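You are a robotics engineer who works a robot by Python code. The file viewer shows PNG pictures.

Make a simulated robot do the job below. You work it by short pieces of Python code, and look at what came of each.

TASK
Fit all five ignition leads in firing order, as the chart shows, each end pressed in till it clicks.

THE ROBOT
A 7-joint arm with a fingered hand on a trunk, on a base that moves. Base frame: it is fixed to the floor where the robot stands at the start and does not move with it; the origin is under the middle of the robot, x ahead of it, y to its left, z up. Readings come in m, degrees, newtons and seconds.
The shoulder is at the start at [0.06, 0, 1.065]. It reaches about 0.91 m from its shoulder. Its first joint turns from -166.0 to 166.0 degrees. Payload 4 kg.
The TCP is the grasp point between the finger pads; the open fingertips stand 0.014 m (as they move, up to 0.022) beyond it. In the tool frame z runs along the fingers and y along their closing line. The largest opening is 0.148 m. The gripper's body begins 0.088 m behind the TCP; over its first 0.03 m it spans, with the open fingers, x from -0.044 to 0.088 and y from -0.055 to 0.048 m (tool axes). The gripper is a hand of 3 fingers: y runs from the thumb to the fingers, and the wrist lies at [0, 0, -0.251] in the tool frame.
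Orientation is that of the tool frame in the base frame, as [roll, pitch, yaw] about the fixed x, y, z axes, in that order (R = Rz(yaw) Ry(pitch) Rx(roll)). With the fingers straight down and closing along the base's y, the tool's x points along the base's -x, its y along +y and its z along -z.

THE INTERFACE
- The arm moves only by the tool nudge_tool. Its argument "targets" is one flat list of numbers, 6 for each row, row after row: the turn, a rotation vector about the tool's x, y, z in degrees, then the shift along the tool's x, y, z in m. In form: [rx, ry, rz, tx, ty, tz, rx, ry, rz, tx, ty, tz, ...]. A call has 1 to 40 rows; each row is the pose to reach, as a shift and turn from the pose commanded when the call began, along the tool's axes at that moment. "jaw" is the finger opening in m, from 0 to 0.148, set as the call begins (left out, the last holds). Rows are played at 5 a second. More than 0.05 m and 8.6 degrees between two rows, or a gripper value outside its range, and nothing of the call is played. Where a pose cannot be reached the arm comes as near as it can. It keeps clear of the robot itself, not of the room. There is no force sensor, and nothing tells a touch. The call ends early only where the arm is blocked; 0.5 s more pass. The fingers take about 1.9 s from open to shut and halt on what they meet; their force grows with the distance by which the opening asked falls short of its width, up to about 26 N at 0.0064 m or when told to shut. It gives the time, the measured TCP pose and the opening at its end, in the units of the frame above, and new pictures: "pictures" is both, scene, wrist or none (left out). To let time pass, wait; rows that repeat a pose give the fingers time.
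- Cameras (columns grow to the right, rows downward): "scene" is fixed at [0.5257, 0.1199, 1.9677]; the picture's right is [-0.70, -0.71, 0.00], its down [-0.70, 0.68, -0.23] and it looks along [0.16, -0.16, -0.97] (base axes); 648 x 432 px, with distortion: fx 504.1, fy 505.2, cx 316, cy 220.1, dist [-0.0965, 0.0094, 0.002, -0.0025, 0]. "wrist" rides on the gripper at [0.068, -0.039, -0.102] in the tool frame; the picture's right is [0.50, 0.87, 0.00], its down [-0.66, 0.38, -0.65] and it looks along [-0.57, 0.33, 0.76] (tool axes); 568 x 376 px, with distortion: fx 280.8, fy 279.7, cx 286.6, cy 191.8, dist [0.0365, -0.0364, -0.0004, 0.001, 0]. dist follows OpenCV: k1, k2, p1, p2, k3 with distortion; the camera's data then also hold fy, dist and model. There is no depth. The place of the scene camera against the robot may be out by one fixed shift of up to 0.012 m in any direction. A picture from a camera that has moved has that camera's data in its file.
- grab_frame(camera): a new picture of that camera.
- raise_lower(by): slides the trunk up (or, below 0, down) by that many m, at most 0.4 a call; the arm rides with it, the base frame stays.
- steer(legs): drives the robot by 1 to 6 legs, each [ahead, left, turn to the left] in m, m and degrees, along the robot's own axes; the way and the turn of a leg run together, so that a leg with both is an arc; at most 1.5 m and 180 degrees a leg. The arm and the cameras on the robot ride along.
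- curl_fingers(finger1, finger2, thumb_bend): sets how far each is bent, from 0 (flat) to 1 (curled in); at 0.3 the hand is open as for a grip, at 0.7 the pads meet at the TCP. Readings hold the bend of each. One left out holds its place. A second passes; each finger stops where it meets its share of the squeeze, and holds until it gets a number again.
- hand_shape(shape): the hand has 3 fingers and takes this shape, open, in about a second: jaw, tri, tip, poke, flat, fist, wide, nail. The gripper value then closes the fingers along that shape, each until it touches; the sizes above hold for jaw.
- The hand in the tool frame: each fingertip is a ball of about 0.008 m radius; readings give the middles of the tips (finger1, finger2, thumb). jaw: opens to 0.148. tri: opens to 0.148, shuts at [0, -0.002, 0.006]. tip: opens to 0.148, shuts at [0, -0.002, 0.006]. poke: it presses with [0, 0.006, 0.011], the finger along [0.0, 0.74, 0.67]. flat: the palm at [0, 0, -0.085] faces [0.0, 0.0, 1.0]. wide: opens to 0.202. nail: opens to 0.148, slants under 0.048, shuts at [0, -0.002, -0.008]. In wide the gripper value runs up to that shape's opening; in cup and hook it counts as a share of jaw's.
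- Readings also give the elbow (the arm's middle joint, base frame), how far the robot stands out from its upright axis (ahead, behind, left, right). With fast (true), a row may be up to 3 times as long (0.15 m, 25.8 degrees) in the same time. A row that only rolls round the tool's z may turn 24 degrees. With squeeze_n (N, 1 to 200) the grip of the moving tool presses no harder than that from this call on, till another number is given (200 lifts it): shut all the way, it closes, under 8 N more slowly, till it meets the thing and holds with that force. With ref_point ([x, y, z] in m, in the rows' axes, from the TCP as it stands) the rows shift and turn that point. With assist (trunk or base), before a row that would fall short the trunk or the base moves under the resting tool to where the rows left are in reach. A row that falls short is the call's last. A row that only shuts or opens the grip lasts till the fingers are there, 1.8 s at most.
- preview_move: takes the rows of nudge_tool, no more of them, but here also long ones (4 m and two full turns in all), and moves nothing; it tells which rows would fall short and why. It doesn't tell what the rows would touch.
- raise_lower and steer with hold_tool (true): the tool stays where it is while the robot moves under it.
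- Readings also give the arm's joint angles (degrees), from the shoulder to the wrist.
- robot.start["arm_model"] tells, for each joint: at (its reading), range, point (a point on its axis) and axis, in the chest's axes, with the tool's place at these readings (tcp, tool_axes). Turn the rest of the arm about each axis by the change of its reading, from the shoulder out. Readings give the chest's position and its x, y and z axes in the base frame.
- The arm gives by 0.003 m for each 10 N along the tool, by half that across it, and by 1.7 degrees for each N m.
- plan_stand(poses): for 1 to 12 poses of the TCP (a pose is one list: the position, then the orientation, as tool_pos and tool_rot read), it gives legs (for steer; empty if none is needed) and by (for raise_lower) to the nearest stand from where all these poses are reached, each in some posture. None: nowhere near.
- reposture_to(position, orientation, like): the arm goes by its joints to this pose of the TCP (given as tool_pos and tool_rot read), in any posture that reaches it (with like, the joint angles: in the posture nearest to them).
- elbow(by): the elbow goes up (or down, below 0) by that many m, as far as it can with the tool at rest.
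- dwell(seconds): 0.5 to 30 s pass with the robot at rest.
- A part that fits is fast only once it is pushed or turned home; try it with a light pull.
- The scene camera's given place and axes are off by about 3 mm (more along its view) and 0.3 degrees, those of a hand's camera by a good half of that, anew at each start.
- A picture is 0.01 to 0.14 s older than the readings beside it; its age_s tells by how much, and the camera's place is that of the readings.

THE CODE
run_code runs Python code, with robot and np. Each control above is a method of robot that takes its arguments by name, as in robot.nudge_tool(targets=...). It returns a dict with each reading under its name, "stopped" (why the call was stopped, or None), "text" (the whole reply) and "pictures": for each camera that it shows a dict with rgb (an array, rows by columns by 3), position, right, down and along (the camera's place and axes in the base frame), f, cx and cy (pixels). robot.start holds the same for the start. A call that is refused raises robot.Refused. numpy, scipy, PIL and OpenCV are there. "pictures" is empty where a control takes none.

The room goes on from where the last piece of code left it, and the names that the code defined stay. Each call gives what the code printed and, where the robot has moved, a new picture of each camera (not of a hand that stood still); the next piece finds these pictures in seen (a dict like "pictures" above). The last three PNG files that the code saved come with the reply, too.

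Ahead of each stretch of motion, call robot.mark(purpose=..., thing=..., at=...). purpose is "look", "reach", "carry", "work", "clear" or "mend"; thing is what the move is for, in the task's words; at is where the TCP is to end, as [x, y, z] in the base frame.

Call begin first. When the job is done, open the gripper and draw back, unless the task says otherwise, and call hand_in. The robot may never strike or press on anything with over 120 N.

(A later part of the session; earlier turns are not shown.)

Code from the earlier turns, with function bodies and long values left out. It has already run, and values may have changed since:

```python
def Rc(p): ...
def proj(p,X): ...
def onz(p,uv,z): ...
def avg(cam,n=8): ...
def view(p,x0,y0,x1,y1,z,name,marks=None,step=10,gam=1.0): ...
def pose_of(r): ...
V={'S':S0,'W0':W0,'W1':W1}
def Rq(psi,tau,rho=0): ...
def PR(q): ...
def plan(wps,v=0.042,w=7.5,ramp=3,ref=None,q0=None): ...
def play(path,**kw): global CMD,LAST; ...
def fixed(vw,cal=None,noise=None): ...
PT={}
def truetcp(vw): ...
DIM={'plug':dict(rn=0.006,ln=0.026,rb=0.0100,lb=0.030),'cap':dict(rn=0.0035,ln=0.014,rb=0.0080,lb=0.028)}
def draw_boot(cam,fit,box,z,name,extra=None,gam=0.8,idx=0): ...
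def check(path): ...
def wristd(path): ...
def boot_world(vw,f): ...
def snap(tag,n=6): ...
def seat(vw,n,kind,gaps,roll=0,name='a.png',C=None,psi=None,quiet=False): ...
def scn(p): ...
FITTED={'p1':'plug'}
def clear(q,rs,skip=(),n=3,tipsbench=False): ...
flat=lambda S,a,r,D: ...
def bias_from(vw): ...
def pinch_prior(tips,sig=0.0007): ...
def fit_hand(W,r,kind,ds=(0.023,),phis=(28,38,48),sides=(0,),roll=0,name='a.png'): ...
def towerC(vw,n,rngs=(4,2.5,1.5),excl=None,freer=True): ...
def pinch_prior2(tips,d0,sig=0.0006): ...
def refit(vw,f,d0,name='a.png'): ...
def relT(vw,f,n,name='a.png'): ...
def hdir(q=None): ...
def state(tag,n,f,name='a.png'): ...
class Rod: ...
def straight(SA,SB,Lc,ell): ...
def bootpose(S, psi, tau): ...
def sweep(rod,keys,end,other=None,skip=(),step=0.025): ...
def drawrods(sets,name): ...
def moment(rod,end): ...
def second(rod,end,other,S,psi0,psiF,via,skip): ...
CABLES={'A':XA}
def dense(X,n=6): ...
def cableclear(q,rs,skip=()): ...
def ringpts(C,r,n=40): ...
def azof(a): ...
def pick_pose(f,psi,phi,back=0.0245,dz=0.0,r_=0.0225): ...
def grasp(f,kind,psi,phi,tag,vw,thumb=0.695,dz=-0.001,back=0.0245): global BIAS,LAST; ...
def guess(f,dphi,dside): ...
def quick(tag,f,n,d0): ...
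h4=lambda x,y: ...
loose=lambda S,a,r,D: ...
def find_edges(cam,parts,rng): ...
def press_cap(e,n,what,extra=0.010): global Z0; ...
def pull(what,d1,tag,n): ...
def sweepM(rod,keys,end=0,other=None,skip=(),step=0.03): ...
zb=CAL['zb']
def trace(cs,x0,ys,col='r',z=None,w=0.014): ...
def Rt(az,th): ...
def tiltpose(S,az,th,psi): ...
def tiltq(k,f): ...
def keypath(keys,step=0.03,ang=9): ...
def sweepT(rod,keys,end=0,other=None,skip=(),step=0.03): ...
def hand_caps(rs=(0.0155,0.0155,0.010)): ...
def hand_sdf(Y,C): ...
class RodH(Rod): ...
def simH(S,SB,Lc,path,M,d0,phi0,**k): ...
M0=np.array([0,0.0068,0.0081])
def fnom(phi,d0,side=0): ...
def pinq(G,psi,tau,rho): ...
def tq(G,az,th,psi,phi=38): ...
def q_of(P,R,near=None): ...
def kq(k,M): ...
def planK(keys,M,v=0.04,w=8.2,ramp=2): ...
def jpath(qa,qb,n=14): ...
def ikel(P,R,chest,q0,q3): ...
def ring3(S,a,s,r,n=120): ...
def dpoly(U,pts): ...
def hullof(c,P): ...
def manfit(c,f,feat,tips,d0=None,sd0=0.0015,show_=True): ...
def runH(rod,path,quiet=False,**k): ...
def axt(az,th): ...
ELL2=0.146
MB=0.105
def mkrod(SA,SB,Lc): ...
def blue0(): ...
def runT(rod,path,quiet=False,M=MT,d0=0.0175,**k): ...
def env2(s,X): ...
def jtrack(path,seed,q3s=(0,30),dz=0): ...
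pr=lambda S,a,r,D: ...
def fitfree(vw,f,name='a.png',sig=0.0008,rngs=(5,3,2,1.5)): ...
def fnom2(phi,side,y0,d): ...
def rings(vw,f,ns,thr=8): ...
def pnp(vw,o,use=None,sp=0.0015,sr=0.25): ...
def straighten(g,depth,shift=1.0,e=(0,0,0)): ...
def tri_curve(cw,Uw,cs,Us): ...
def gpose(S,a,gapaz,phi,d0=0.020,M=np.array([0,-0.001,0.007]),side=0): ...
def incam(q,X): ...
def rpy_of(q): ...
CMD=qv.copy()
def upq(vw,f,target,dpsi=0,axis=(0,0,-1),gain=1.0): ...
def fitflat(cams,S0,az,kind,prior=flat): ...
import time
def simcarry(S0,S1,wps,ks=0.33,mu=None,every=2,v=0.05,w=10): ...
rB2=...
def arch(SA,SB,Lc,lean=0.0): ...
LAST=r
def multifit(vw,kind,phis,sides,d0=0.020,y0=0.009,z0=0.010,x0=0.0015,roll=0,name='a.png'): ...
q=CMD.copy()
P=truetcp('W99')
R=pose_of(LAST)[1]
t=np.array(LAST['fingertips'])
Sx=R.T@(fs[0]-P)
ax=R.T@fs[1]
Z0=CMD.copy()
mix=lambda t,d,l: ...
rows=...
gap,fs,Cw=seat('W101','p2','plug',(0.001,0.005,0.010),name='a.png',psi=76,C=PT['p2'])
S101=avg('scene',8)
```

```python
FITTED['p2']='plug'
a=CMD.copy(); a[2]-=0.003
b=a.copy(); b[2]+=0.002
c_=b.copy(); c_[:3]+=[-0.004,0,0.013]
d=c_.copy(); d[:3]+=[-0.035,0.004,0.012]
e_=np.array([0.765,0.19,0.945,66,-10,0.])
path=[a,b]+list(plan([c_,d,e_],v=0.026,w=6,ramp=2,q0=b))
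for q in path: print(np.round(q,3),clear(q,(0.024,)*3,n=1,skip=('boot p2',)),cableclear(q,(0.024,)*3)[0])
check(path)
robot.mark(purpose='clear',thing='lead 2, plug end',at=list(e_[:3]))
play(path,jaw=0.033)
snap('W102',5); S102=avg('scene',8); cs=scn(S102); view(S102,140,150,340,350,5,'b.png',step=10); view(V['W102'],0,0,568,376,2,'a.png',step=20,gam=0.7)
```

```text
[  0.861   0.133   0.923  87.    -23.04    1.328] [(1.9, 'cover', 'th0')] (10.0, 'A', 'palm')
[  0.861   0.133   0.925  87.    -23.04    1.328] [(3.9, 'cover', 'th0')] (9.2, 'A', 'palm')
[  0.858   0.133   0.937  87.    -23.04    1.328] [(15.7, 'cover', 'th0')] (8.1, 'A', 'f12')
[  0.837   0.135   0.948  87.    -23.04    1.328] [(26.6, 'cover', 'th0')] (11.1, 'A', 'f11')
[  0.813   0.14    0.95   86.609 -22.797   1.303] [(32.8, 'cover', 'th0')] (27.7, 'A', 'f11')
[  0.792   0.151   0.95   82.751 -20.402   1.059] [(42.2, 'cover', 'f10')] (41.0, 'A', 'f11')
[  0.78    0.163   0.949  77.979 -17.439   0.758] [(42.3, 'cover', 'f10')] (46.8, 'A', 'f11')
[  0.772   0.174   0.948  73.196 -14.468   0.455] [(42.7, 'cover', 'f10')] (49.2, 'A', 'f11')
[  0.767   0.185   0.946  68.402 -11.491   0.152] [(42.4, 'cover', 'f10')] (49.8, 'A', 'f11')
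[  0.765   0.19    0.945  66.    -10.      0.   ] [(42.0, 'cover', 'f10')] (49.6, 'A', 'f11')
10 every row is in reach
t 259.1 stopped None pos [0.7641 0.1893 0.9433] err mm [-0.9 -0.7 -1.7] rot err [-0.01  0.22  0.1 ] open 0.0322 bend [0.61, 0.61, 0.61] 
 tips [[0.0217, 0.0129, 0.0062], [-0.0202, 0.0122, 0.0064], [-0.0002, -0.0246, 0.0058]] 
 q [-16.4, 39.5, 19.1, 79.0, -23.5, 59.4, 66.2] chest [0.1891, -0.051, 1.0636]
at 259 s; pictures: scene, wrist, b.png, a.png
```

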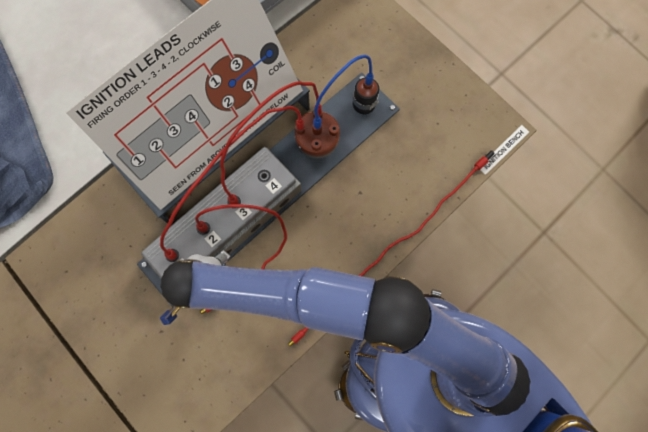

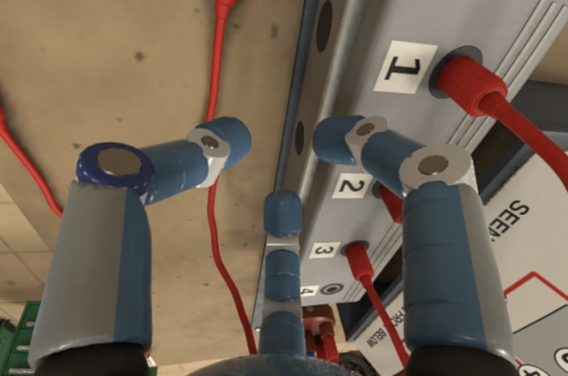

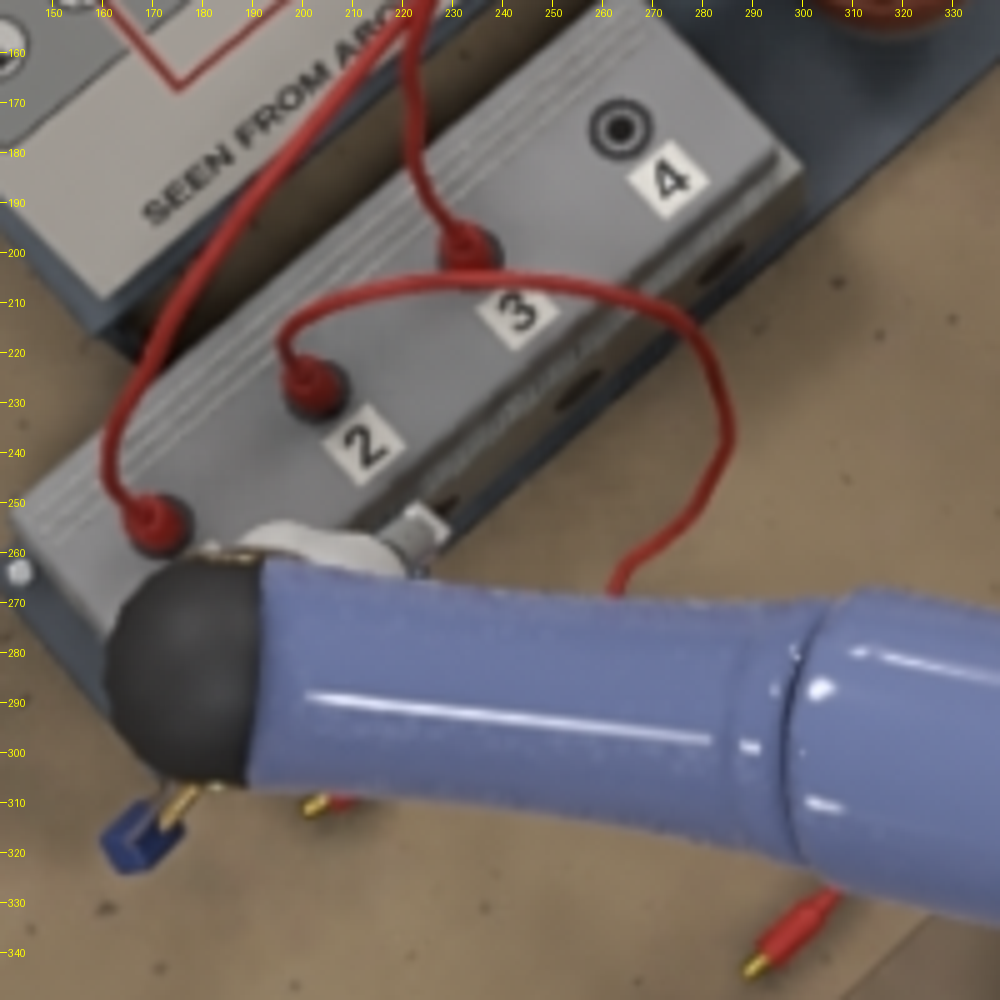

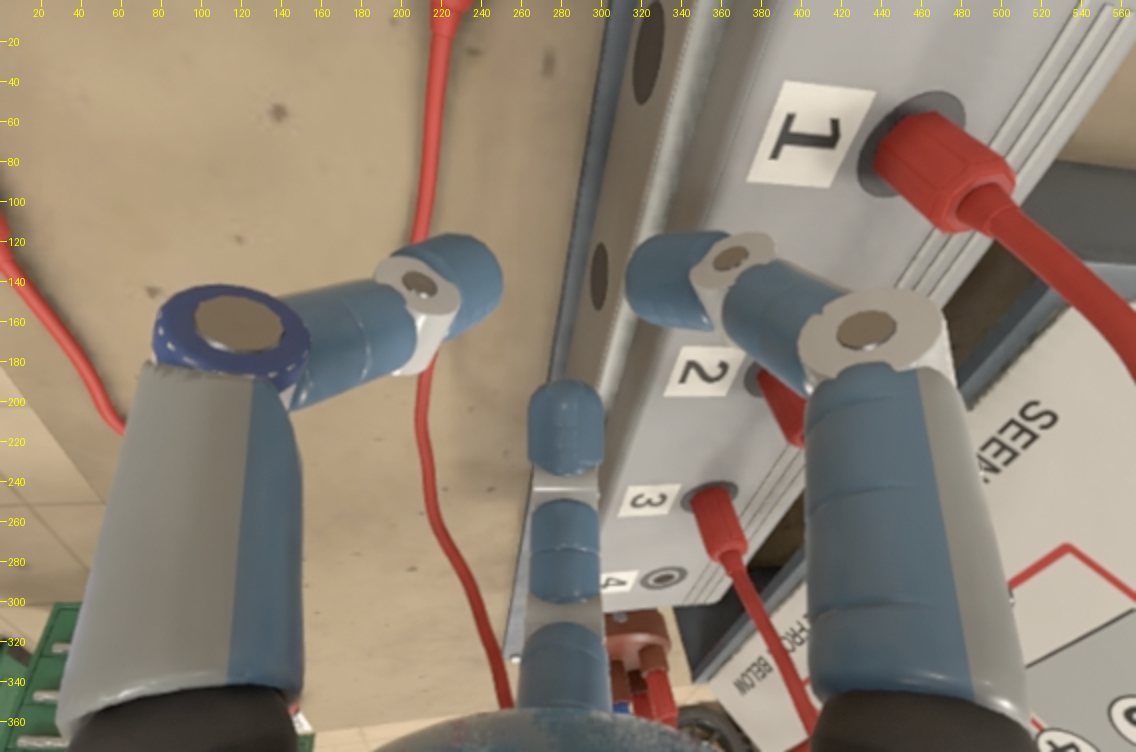

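```python
cw=fixed('W102')
tipT=onz(cs,np.array([200.8,311.8]),zb+0.0077); neck=onz(cw,np.array([221.,17]),zb+0.007); print(tipT,neck,np.linalg.norm(tipT-neck))
aT=tipT-neck; aT[2]=0; aT/=np.linalg.norm(aT); ST=tipT-aT*0.0124; print(ST,np.degrees(np.arctan2(aT[1],aT[0])))
print(np.round(onz(cw,np.array([(216,60),(211,120),(210,200),(214,250),(222,272),(237,300)],float),zb+0.004),3))
dn=np.array([0,0,-1.])
rod=Rod(0.56,ELL2,rB2.X.copy()); rod.m[-2:]+=MB-0.06; rod.m[:2]+=MB-0.06; rod.mu=0.1
for t in (0.5,1,1,1):
    Sx=rB2.X[-1]*(1-t)+ST*t; ax_=rod.X[-1]-rod.X[-2]; ax_/=np.linalg.norm(ax_); ax_=ax_*(1-t)+aT*t; ax_/=np.linalg.norm(ax_)
    rod.solve((PT['p2'],dn,None),(Sx,ax_,None),tw=False,skip=('cover',))
X2=rod.X.copy(); print(np.round(X2[::2],3))
view(S102,140,150,340,350,5,'b.png',step=10,marks=proj(cs,dense(X2,2)))
```

```text
[0.7486 0.2665 0.8089] [0.7367 0.2154 0.8082] 0.052436599092134925
[0.7458 0.2544 0.8089] 76.85378059902735
[[ 0.731  0.185  0.805]
 [ 0.724  0.132  0.805]
 [ 0.714  0.025  0.805]
 [ 0.712 -0.081  0.805]
 [ 0.72  -0.145  0.805]
 [ 0.743 -0.254  0.805]]
[[ 0.863  0.132  0.897]
 [ 0.861  0.128  0.962]
 [ 0.845  0.099  0.997]
 [ 0.818  0.058  1.005]
 [ 0.79   0.019  0.987]
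 [ 0.762 -0.004  0.951]
 [ 0.739 -0.009  0.907]
 [ 0.723  0.009  0.863]
 [ 0.714  0.044  0.829]
 [ 0.714  0.09   0.81 ]
 [ 0.72   0.139  0.805]
 [ 0.731  0.189  0.808]
 [ 0.746  0.254  0.809]]
at 259 s; pictures: b.png
```

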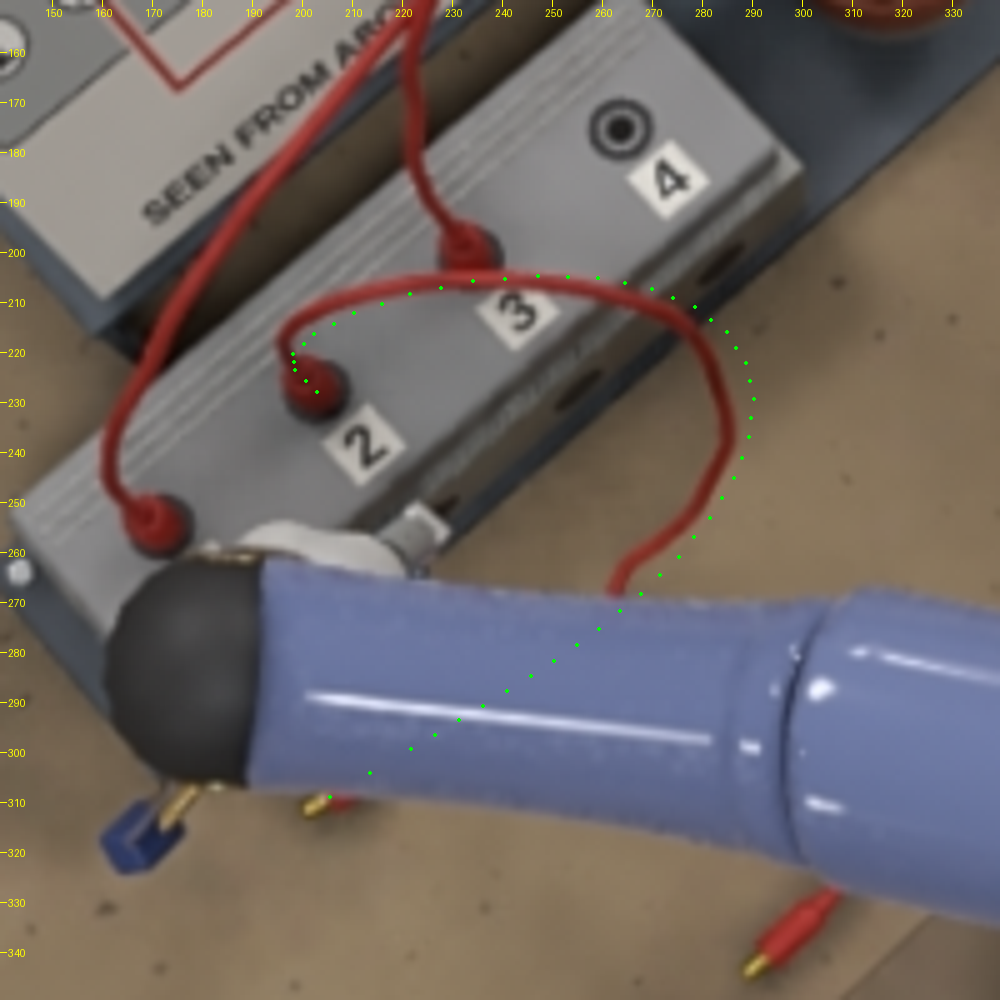

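```python
def mk2(X,plug,h):
    rod=Rod(0.56,ELL2,X.copy()); rod.m[-2:]+=MB-0.06; rod.m[:2]+=MB-0.06; rod.mu=0.3
    p=tiltpose(X[-1],h+180,90,h-90); rod.solve((PT[plug],dn,None),p,tw=False,skip=('cover',))
    best=None
    for a in np.radians(np.arange(0,360,2)):
        rod.th=0; u=np.array([np.cos(a),np.sin(a),0]); th=rod.twist(rod.T,u,p[2])
        if best is None or abs(th)<best[0]: best=(abs(th),u)
    rod.th=0; return rod,(PT[plug],dn,best[1])
def drawH(H,name,extra=()):
    drawrods([(X,(255,180,180),1) for X in H[::2]]+[(H[-1],(200,0,0),3)]+[(C_,(0,120,0),2) for k,C_ in CABLES.items()]+list(extra),name)
t0=time.time()
rod,oth=mk2(X2,'p2',77)
keys=[[*ST,-103,90,-13],[0.725,0.25,0.87,-92,80,-2],[0.64,0.21,0.90,-55,66,35],[0.575,0.10,0.92,-10,55,80],[0.585,-0.04,0.94,25,42,112],[0.68,-0.15,0.955,50,22,128],[0.825,-0.177,0.935,80,0,135]]
H=sweepT(rod,keys,end=1,other=oth,skip=('cover','t2'),step=0.045); print(time.time()-t0)
drawH(H,'a.png')
```

```text
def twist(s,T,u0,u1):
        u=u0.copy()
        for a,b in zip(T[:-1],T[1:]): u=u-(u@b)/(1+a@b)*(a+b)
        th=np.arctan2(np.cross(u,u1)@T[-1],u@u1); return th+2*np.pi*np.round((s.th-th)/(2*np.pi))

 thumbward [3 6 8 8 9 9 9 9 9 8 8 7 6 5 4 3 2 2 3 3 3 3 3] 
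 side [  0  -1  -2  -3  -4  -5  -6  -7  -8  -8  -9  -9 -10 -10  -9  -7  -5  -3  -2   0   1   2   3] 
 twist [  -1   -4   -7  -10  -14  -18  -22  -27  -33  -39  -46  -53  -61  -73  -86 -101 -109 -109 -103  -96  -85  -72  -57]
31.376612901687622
at 259 s; pictures: a.png
```

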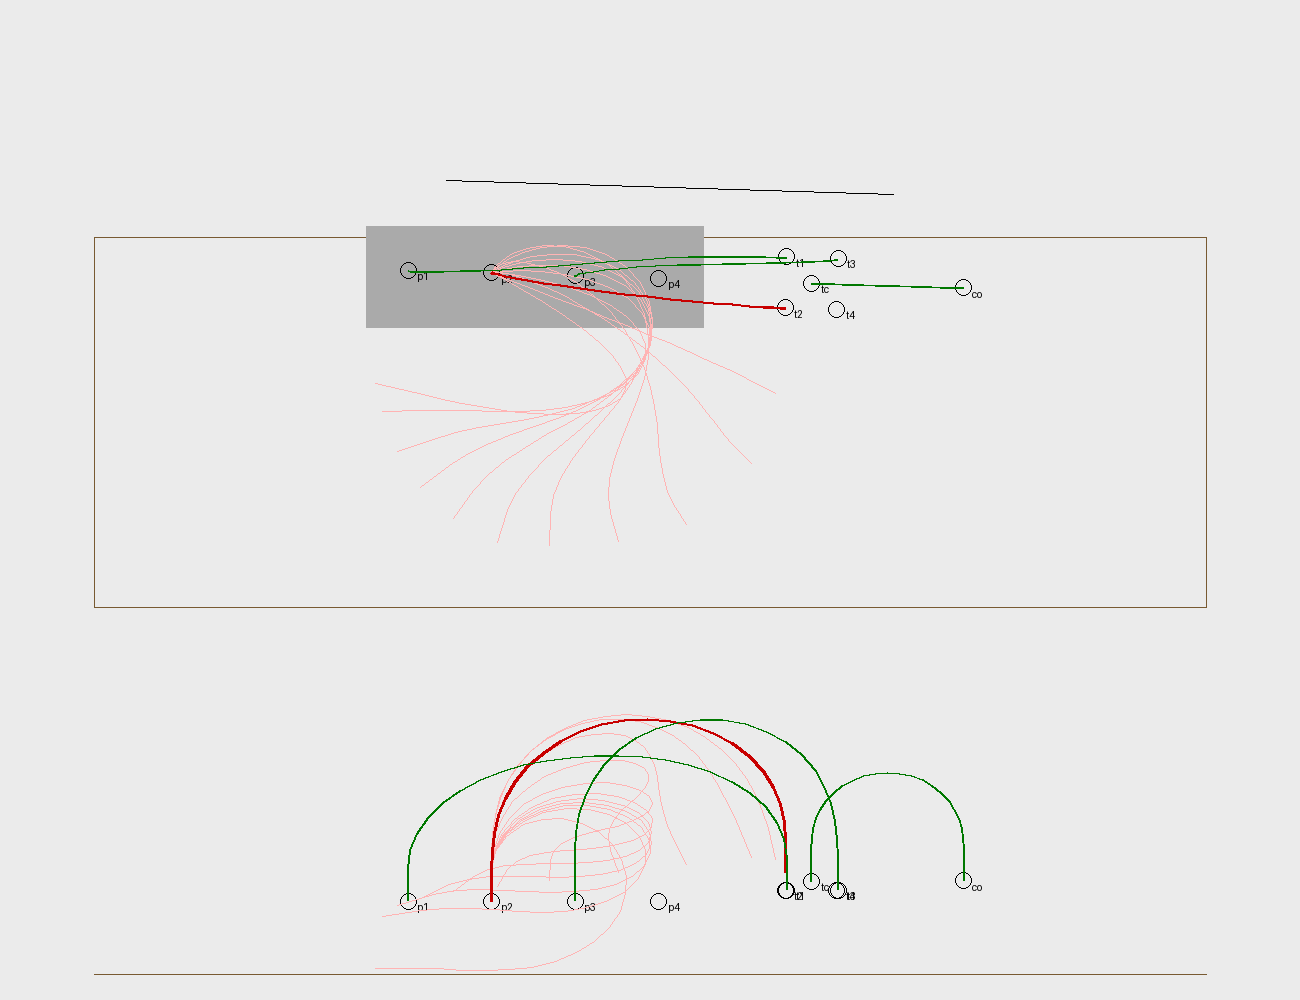

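```python
rod,oth=mk2(X2,'p2',77)
keys=[[*ST,-103,90,-13],[0.72,0.255,0.86,-98,84,-7],[0.63,0.23,0.89,-80,74,18],[0.565,0.12,0.91,-50,60,62],[0.57,-0.03,0.93,-5,42,108],[0.67,-0.15,0.955,42,22,135],[0.825,-0.177,0.935,80,0,140]]
H=sweepT(rod,keys,end=1,other=oth,skip=('cover','t2'),step=0.05)
drawH(H,'a.png')
for ps in (110,120,130,140,150):
  for ph in (38,):
    q=pinq(PT['t2']+[0,0,0.022],ps,-ph,0); q2=q.copy(); q2[2]-=0.004
    print(ps,ph,clear(q2,(0.016,0.016,0.010),n=3,skip=('t2',)),cableclear(q2,(0.016,0.016,0.010))[:2],'| open',clear(q,(0.0215,)*3,n=1,skip=('t2',)))
```

```text
thumbward [3 6 6 7 7 7 7 7 6 6 6 6 5 5 4 4 4 3 3 3 3 3 3 3 3] 
 side [ 0 -1 -1 -1 -2 -2 -3 -3 -4 -4 -5 -6 -6 -6 -6 -6 -5 -4 -3 -2 -1  0  1  2  2] 
 twist [  -1  -12  -25  -39  -49  -57  -63  -69  -74  -76  -78  -80  -85  -90  -97 -104 -109 -112 -112 -110 -106  -99  -89  -76  -62]
110 38 [(3.1, 'boot tc', 'f20'), (8.2, 'tc', 'f20'), (18.5, 'dist', 'th0')] [(10.2, 'blue', 'f21'), (36.7, 'C', 'f21')] | open [(0.1, 'boot tc', 'f20')]
120 38 [(-1.6, 'boot tc', 'f20'), (7.1, 'tc', 'f20'), (18.5, 'dist', 'th0')] [(4.9, 'blue', 'f21'), (28.8, 'C', 'f21')] | open [(-5.0, 'boot tc', 'f20')]
130 38 [(-6.5, 'boot tc', 'f21'), (6.5, 'tc', 'f20'), (18.5, 'dist', 'th0')] [(-1.4, 'blue', 'f21'), (21.6, 'C', 'f21')] | open [(-9.7, 'boot tc', 'f20')]
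140 38 [(-9.3, 'boot tc', 'f21'), (6.4, 'tc', 'f20'), (16.2, 't4', 'th0')] [(-7.8, 'blue', 'f21'), (15.9, 'C', 'f21')] | open [(-12.0, 'boot tc', 'f21')]
150 38 [(-13.1, 'boot tc', 'f21'), (7.0, 'tc', 'f20'), (10.7, 't4', 'th0')] [(-13.6, 'blue', 'f21'), (12.7, 'C', 'f21')] | open [(-11.1, 'boot tc', 'f21')]
at 259 s; pictures: a.png
```

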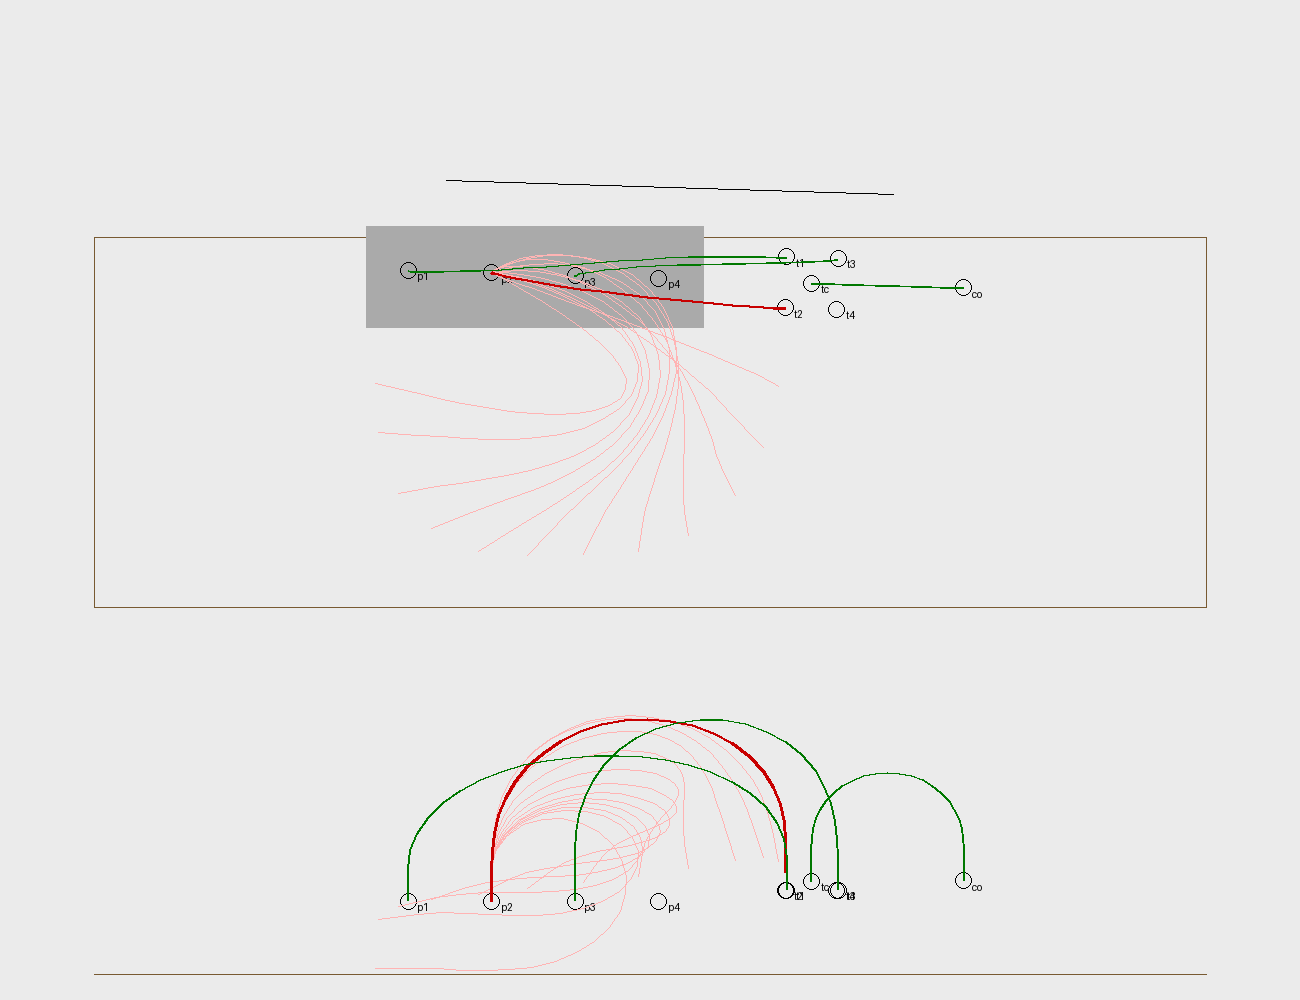

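```python
rod,oth=mk2(X2,'p2',77)
keys=[[*ST,-103,90,-13],[0.72,0.255,0.855,-99,87,-14],[0.635,0.225,0.88,-82,80,-8],[0.57,0.115,0.90,-55,68,5],[0.575,-0.03,0.925,-12,48,28],[0.67,-0.145,0.955,38,26,58],[0.78,-0.178,0.955,62,8,80],[0.825,-0.177,0.925,80,0,85]]
H=sweepT(rod,keys,end=1,other=oth,skip=('cover','t2'),step=0.05)
drawH(H,'a.png')
for ps in (65,75,85,95):
  for ph in (38,):
    q=pinq(PT['t2']+[0,0,0.022],ps,-ph,0); q2=q.copy(); q2[2]-=0.004
    print(ps,ph,clear(q2,(0.016,0.016,0.010),n=3,skip=('t2',)),cableclear(q2,(0.016,0.016,0.010))[:2],'| open',clear(q,(0.0215,)*3,n=1,skip=('t2',)))
Mg=M0+0.022*fnom(38,0)[1]
P2=planK([k+[38] for k in keys],Mg,v=0.045,w=8.2); print(len(P2)); print(np.round(P2[::2],3)); print(wristd(P2))
CABLES['B']=X2
print([clear(q,(0.016,0.016,0.01),n=1,skip=('t2',))[0] for q in P2[:6]])
jtrack(P2,[-20,50,0,80,30,40,-120],q3s=(0,))
jtrack(P2,[-20,50,0,80,30,40,150],q3s=(0,30))
```

```text
thumbward [3 5 6 6 6 6 6 6 6 6 6 6 5 5 4 3 2 2 1 1 0 0] 
 side [0 0 0 1 1 2 2 2 2 2 1 1 1 1 1 1 1 2 3 4 4 4] 
 twist [ -1  -7 -15 -20 -21 -21 -17 -13 -11 -12 -14 -19 -23 -26 -28 -30 -30 -29 -24 -18 -12  -7]
65 38 [(17.5, 'tc', 'f20'), (18.1, 'boot tc', 'f20'), (18.5, 'dist', 'th0')] [(31.2, 'blue', 'f20'), (39.4, 'A', 'f10')] | open [(16.4, 'boot tc', 'f20')]
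75 38 [(15.1, 'tc', 'f20'), (15.6, 'boot tc', 'f20'), (18.5, 'dist', 'th0')] [(27.1, 'blue', 'f20'), (42.8, 'A', 'f10')] | open [(13.0, 'boot tc', 'f20')]
85 38 [(12.8, 'tc', 'f20'), (13.1, 'boot tc', 'f20'), (18.5, 'dist', 'th0')] [(22.8, 'blue', 'f20'), (45.6, 'A', 'f10')] | open [(9.6, 'boot tc', 'f20')]
95 38 [(9.7, 'boot tc', 'f20'), (10.7, 'tc', 'f20'), (18.5, 'dist', 'th0')] [(18.2, 'blue', 'f21'), (44.9, 'A', 'f20')] | open [(6.4, 'boot tc', 'f20')]
24
[[  0.733   0.231   0.84  -11.889  50.955   1.761]
 [  0.677   0.222   0.884  -2.243  45.369  10.671]
 [  0.626   0.19    0.899   8.791  39.241  18.369]
 [  0.59    0.131   0.912  18.506  31.445  24.82 ]
 [  0.587   0.077   0.923  26.643  22.07   30.125]
 [  0.589   0.027   0.934  33.113  11.002  33.634]
 [  0.59   -0.02    0.945  38.729  -0.99   34.743]
 [  0.602  -0.063   0.958  44.791 -12.622  33.628]
 [  0.636  -0.105   0.972  52.314 -22.676  29.874]
 [  0.678  -0.138   0.978  62.071 -29.432  22.752]
 [  0.732  -0.165   0.979  73.78  -32.696  13.733]
 [  0.798  -0.175   0.964  83.375 -37.438   2.97 ]]
[0.461 0.462 0.462 0.464 0.471 0.474 0.477 0.486 0.496 0.5   0.498 0.489 0.473 0.455 0.439 0.422 0.407 0.392 0.38  0.378 0.387 0.402 0.421 0.434]
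[(24.7, 'cover', 'cam'), (46.0, 'head', 'f11'), (69.6, 'cover', 'cam'), (81.1, 'bench', 'f12'), (88.1, 'bench', 'f12'), (94.6, 'bench', 'f12')]
q3 0 max q4 123.0 err 0.0 
 q1 [-11. -12. -11. -10. -11. -13. -15. -17. -14.  -7.   4.  14.] 
 q5 [ 87.  63.  45.  29.  14.  -0. -14. -28. -42. -53. -52.  15.] 
 q6 [46. 54. 65. 74. 82. 85. 81. 73. 62. 44. 23.  8.] 
 q7 [-321. -299. -290. -287. -286. -287. -287. -287. -288. -291. -308. -382.]
q3 0 max q4 123.0 err 0.0 
 q1 [-11. -12. -11. -10. -11. -13. -15. -17. -14.  -7.   4.  14.] 
 q5 [ 87.  63.  45.  29.  14.  -0. -14. -28. -42. -53. -52.  15.] 
 q6 [46. 54. 65. 74. 82. 85. 81. 73. 62. 44. 23.  8.] 
 q7 [ 39.  61.  70.  73.  74.  73.  73.  73.  72.  69.  52. -22.]
q3 30 max q4 123.0 err 0.0 
 q1 [12. 11. 11. 12. 10.  8.  7.  8. 12. 20. 31. 39.] 
 q5 [ 67.  42.  26.  13.  -1. -13. -26. -38. -50. -60. -63. -52.] 
 q6 [28. 41. 56. 69. 81. 87. 85. 79. 68. 50. 29. 11.] 
 q7 [47. 74. 84. 88. 89. 87. 85. 82. 78. 74. 61. 39.]
at 259 s; pictures: a.png
```

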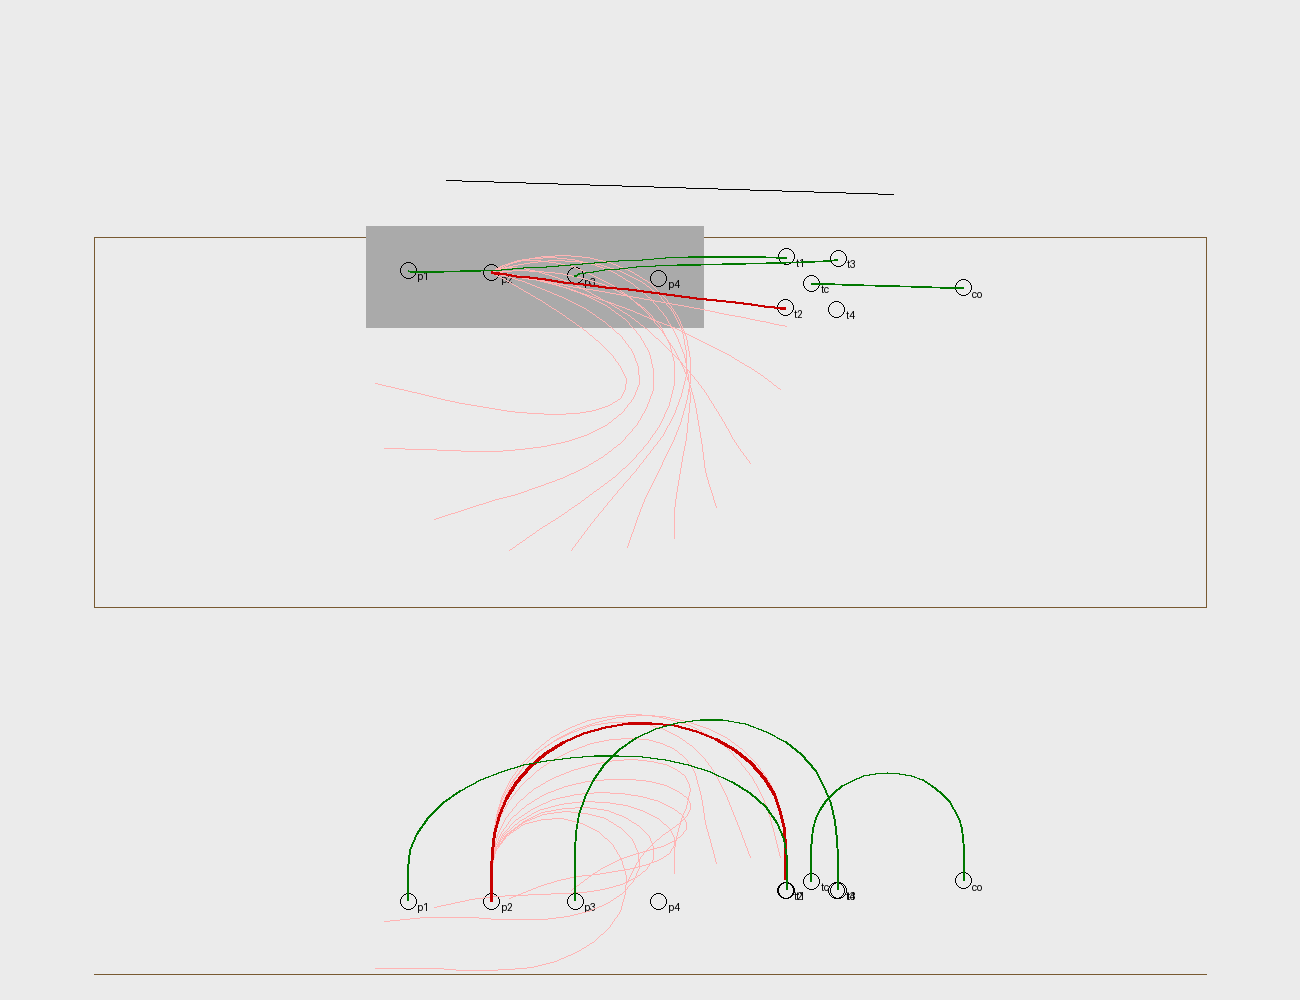

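```python
fT=(ST,aT,0,DIM['cap'])
BIAS=bias_from('W102')
gq=pick_pose(fT,-13,37,back=0.022,dz=-0.0023,r_=0.0203); qpre=gq.copy(); qpre[:3]+=[-0.004,-0.006,0.034]
path=plan([[0.745,0.215,0.92,28,20,0],qpre],v=0.04,w=8,ramp=2)
for q in list(path[1::2])+[qpre,gq]: print(np.round(q,3),clear(q,(0.021,)*3,n=2),cableclear(q,(0.021,)*3)[0])
check(list(path)+[gq])
```

```text
[ 0.759  0.197  0.942 56.824 -2.807  0.   ] [(42.0, 'cover', 'f10'), (58.6, 'boot p1', 'f11')] (46.3, 'A', 'f11')
[ 0.752  0.206  0.934 44.614  6.814  0.   ] [(39.7, 'cover', 'f10'), (51.6, 'boot p1', 'f11')] (43.7, 'A', 'f11')
[ 0.746  0.213  0.924 32.432 16.472  0.   ] [(33.1, 'cover', 'f10'), (47.0, 'boot p1', 'f11')] (46.2, 'A', 'f11')
[ 0.743  0.219  0.912 20.279 26.165  0.   ] [(24.6, 'cover', 'f11'), (44.0, 'head', 'f10')] (40.8, 'A', 'cam')
[ 0.74   0.223  0.894  8.153 35.893  0.   ] [(12.7, 'cover', 'f11'), (30.9, 'head', 'f11')] (23.5, 'A', 'cam')
[ 0.739  0.228  0.873 -3.945 45.655  0.   ] [(17.2, 'head', 'f11'), (18.1, 'cover', 'f11')] (41.9, 'A', 'cam')
[  0.738   0.23    0.855 -13.     53.      0.   ] [(20.2, 'head', 'f11'), (27.2, 'cover', 'f11')] (27.8, 'B', 'f10')
[  0.738   0.23    0.855 -13.     53.      0.   ] [(20.2, 'head', 'f11'), (27.2, 'cover', 'f11')] (27.8, 'B', 'f10')
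[  0.742   0.236   0.821 -13.     53.      0.   ] [(6.0, 'cover', 'cam'), (12.4, 'bench', 'f12')] (13.4, 'B', 'f20')
15 every row is in reach
at 259 s; pictures: scene, wrist
```

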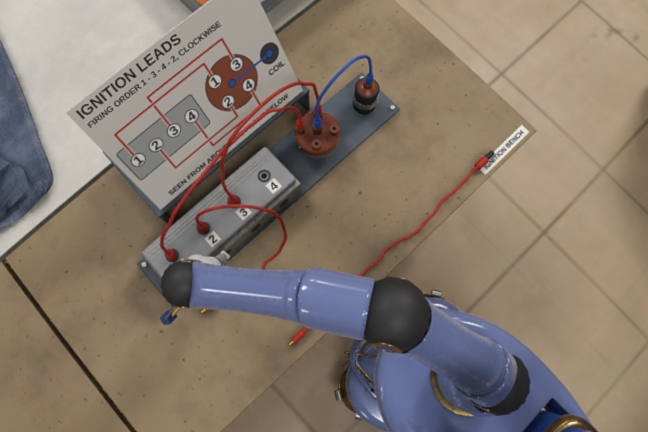

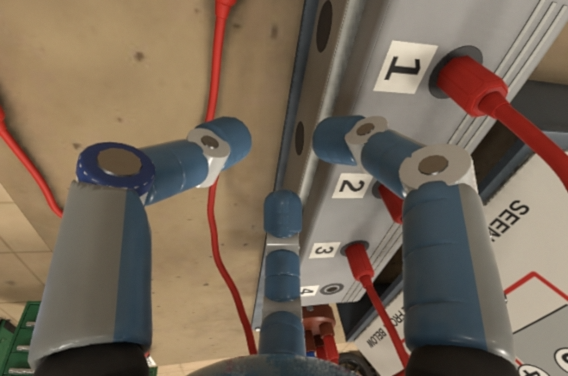

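```python
gq=pick_pose(fT,-17,38,back=0.022,dz=-0.0023,r_=0.0203); qpre=gq.copy(); qpre[:3]+=[-0.004,-0.006,0.034]
path=plan([[0.735,0.215,0.92,26,20,0],qpre],v=0.04,w=8.2,ramp=2)
print(min(clear(q,(0.021,)*3,n=1)[0] for q in path),min(cableclear(q,(0.021,)*3)[0] for q in path),clear(gq,(0.021,)*3,n=3)); check(list(path)+[gq])
robot.mark(purpose='reach',thing='lead 2, cap end',at=list(gq[:3]))
play(path,jaw=0.026)
snap('W103',8); c=fixed('W103'); fT=fitflat([c],ST,77,'cap',prior=loose); u=proj(c,fT[0]).astype(int); draw_boot(c,fT,(u[0]-50,u[1]-45,u[0]+80,u[1]+85),8,'a.png',gam=0.7)
```

```text
(18.3, 'cover', 'f11') (27.3, 'B', 'f10') [(9.0, 'cover', 'cam'), (13.2, 'bench', 'f12'), (19.1, 'plate', 'f11')]
15 every row is in reach
t 262.4 stopped None pos [0.7386 0.2277 0.8527] err mm [ 0.4 -2.2 -2.4] rot err [-0.48  0.15 -0.1 ] open 0.0257 bend [0.63, 0.63, 0.63] 
 tips [[0.0184, 0.0105, 0.0058], [-0.0179, 0.0098, 0.0053], [0.0002, -0.0209, 0.0054]] 
 q [27.6, 60.1, 52.3, 108.8, 39.6, 9.2, 66.9] chest [0.1892, -0.051, 1.0636]
cap score 30 [0.7466 0.2553 0.8089] az 76.8 slope 2.3 roll -1
at 262 s; pictures: scene, wrist, a.png
```

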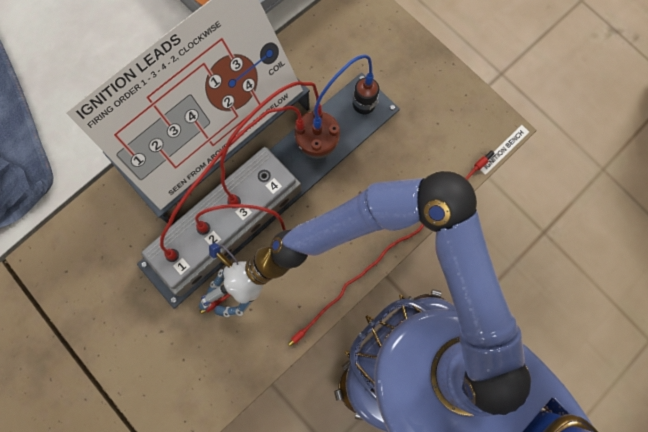

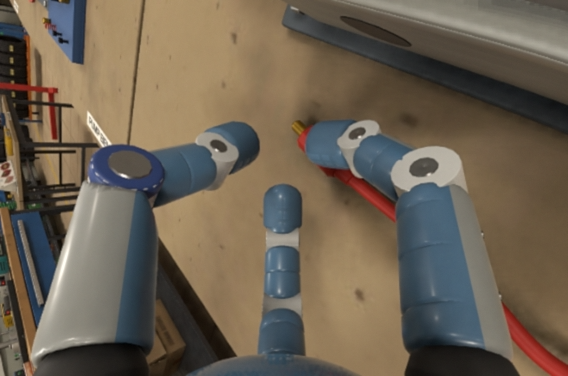

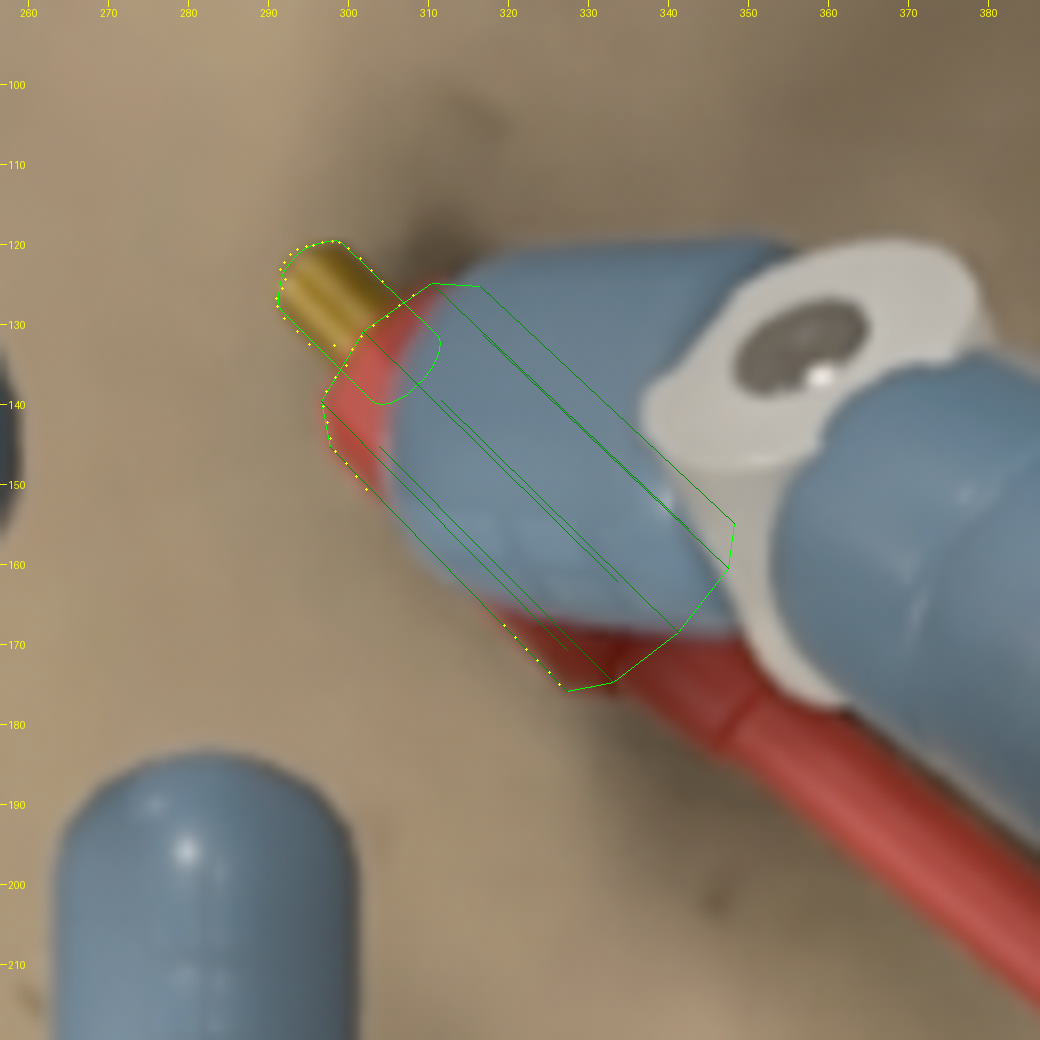

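```python
BIAS=bias_from('W103'); print(BIAS,LAST['elbow'])
gq=pick_pose(fT,-16.5,37,back=0.0225,dz=-0.0023,r_=0.0203)
W=gq[:3]+Rq(*gq[3:])@[0,0,-0.251]; El=np.array(LAST['elbow'])-[0,0,0.02]
seg=El+np.outer(np.linspace(0,1,30),W-El); print('forearm-cable',np.linalg.norm(seg[:,None]-dense(X2)[None],axis=2).min()-0.0035, clear(gq,(0.021,)*3,n=2))
def keys2(S0,h,end):
    return [[*S0,h+180-360,90,h-90],[0.72,0.255,0.855,-99,87,-14],[0.635,0.225,0.88,-82,80,-8],[0.57,0.115,0.90,-55,68,5],[0.575,-0.03,0.925,-12,48,29],[0.67,-0.145,0.955,38,26,61],[0.78,-0.178,0.955,62,8,85],[*end,80,0,92]]
K=keys2(fT[0]-BIAS,73.5,PT['t2']+[0,0,0.0124+0.011]-BIAS)
P2=planK([k+[37] for k in K],Mg,v=0.047,w=8.3); print(len(P2),P2[0],gq)
check([gq]+list(P2))
```

```text
[-0.0004 -0.0015 -0.0021] [0.5323, -0.1661, 1.2144]
forearm-cable 0.08917432529028202 [(8.0, 'cover', 'cam'), (12.4, 'bench', 'f12')]
24 [  0.732    0.2328   0.8424 -13.6329  51.8445   1.95  ] [  0.7423   0.2361   0.8212 -16.5     53.       0.    ]
25 every row is in reach
at 262 s; pictures: scene, wrist
```

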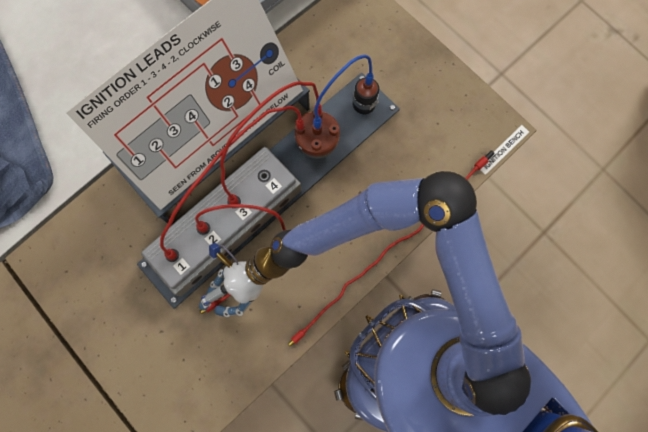

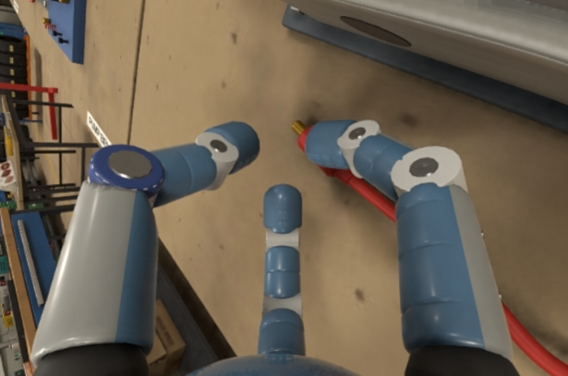

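```python
robot.mark(purpose='reach',thing='lead 2, cap end',at=list(gq[:3]))
f104=grasp(fT,'cap',-16.5,37,'W104','W103',thumb=0.688,dz=-0.0026,back=0.0225)
f104=fitfree('W104',f104,name='a.png')
```

```text
t 263.7 stopped None pos [0.7423 0.2345 0.8193] err mm [ 0.  -1.6 -1.5] rot err [-0.19  0.06 -0.  ] open 0.0248 bend [0.64, 0.64, 0.63] 
 tips [[0.0171, 0.0092, 0.0048], [-0.0184, 0.0098, 0.006], [0.0002, -0.0209, 0.0054]] 
 q [27.4, 67.5, 52.5, 106.0, 37.8, 7.4, 63.1] chest [0.1891, -0.0512, 1.0636]
t 264.6 stopped None pos [0.7423 0.2347 0.8188] err mm [ 0.  -1.4 -2. ] rot err [-0.19  0.06 -0.1 ] open 0.008 bend [0.65, 0.65, 0.68] 
 tips [[0.0134, 0.0061, 0.0088], [-0.0144, 0.0076, 0.008], [0.0, -0.0119, 0.0056]] 
 q [27.3, 67.6, 52.5, 106.0, 37.8, 7.4, 63.1] chest [0.1893, -0.0511, 1.0636]
score 29.7 shoulder [-0.0003 -0.0056  0.0261] axis [ 0.0127 -0.616   0.7877] phi 38.0 side 0.7 roll -1.1 pinch->shoulder 21.6 off [-0.1  0.9  0.7] sd [0.51 0.22 1.04 0.31 0.44]
score 29 phi 38.2 side 1.1 roll -3 d0 21.6 offset 1.2 contacts behind shoulder [20.6 22.7 12.2] radial [14.2 13.7 17.7] S [-0.0003 -0.0056  0.0262] sd [0.63 0.26 1.28 0.33 0.46]
at 265 s; pictures: scene, wrist, a.png
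```

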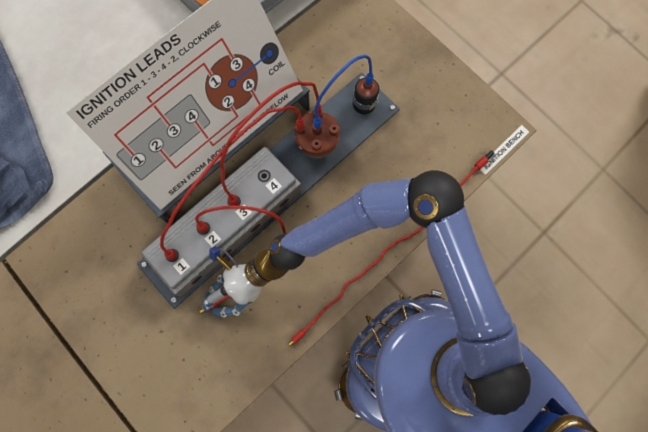

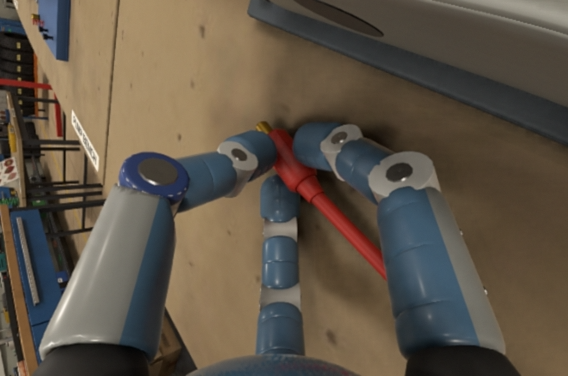

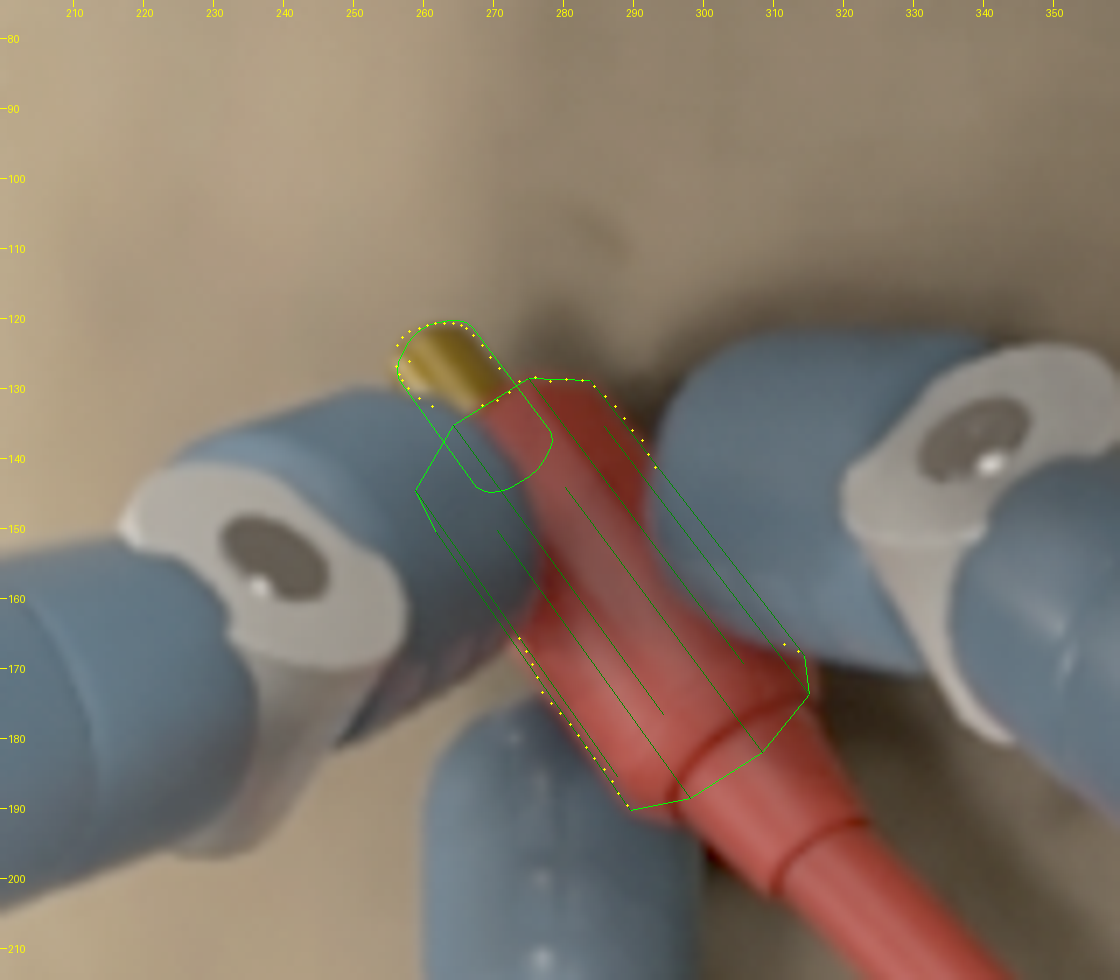

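```python
Mg=M0+0.0217*fnom(39,0)[1]
K=keys2(fT[0]-BIAS,73.5,PT['t2']+[0,0,0.0124+0.011]-BIAS*0.6)
K[0][:3]=list(PR(CMD)[0]+PR(CMD)[1]@(M0+0.0217*fnom(37,0)[1]))
P2=planK([k+[ph] for k,ph in zip(K,(37,38,39,40,40,40,40,40))],Mg,v=0.047,w=8.3,ramp=3)
first=CMD*0.6+P2[0]*0.4; first[:2]=CMD[:2]
path=[first]+list(P2); print(len(path),np.round(path[:3],3))
robot.mark(purpose='carry',thing='lead 2, cap end',at=list(P2[-1][:3]))
play(path)
snap('W105',3)
f105=multifit('W105','cap',(36,44),(-6,2),d0=0.0217)
o=rings('W105',f105,('t2','t4')); T=pnp('W105',o); tp,ax=boot_world('W105',f105); print('tip-socket',np.round((tp-T['t2'])*1000,1),np.round((tp-o['t2'][0])*1000,1),ax)
```

```text
26 [[  0.742   0.236   0.826 -15.761  52.587   0.501]
 [  0.737   0.235   0.834 -14.654  51.969   1.252]
 [  0.723   0.233   0.86  -10.741  49.789   3.955]]
t 270.3 stopped None pos [ 0.8155 -0.1773  0.9592] err mm [ 0.1 -1.2 -0.5] rot err [-0.31  0.29  0.2 ] open 0.008 bend [0.65, 0.65, 0.68] 
 tips [[0.0134, 0.0061, 0.0088], [-0.0139, 0.0084, 0.0079], [0.0, -0.0119, 0.0056]] 
 q [51.4, 30.7, 41.9, 110.6, -38.3, 9.2, 13.1] chest [0.1892, -0.0512, 1.0637]
score 24 phi 53.7 side 2.0 roll -15 d0 22.2 offset 0.8 contacts behind shoulder [20.6 23.9  8.4] radial [13.2 14.1 14.3] S [ 0.001  -0.0102  0.0221] sd [0.54 0.18 1.02 0.39 0.52]
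W105 t2 hole [ 1.26 -0.85] 4.04 90 | rim [ 1.31 -0.9 ] 5.34 90 | outer [ 0.61 -0.69] 10.82 76
W105 t4 hole [-1.34 -0.98] 3.76 8 | rim [-1.89 -1.1 ] 5.23 18 | outer [ 0.48 -4.15] 11.84 32
W105 shift [-1.54  1.99  4.14] rot [ 0.92 -0.16 -1.16] res [-0.31 -0.09  0.35  0.1 ]
tip-socket [-4.9 -1.8 10.1] [-8.7  0.4 13.6] [-0.2422  0.0198 -0.97  ]
at 270 s; pictures: scene, wrist, a.png
```

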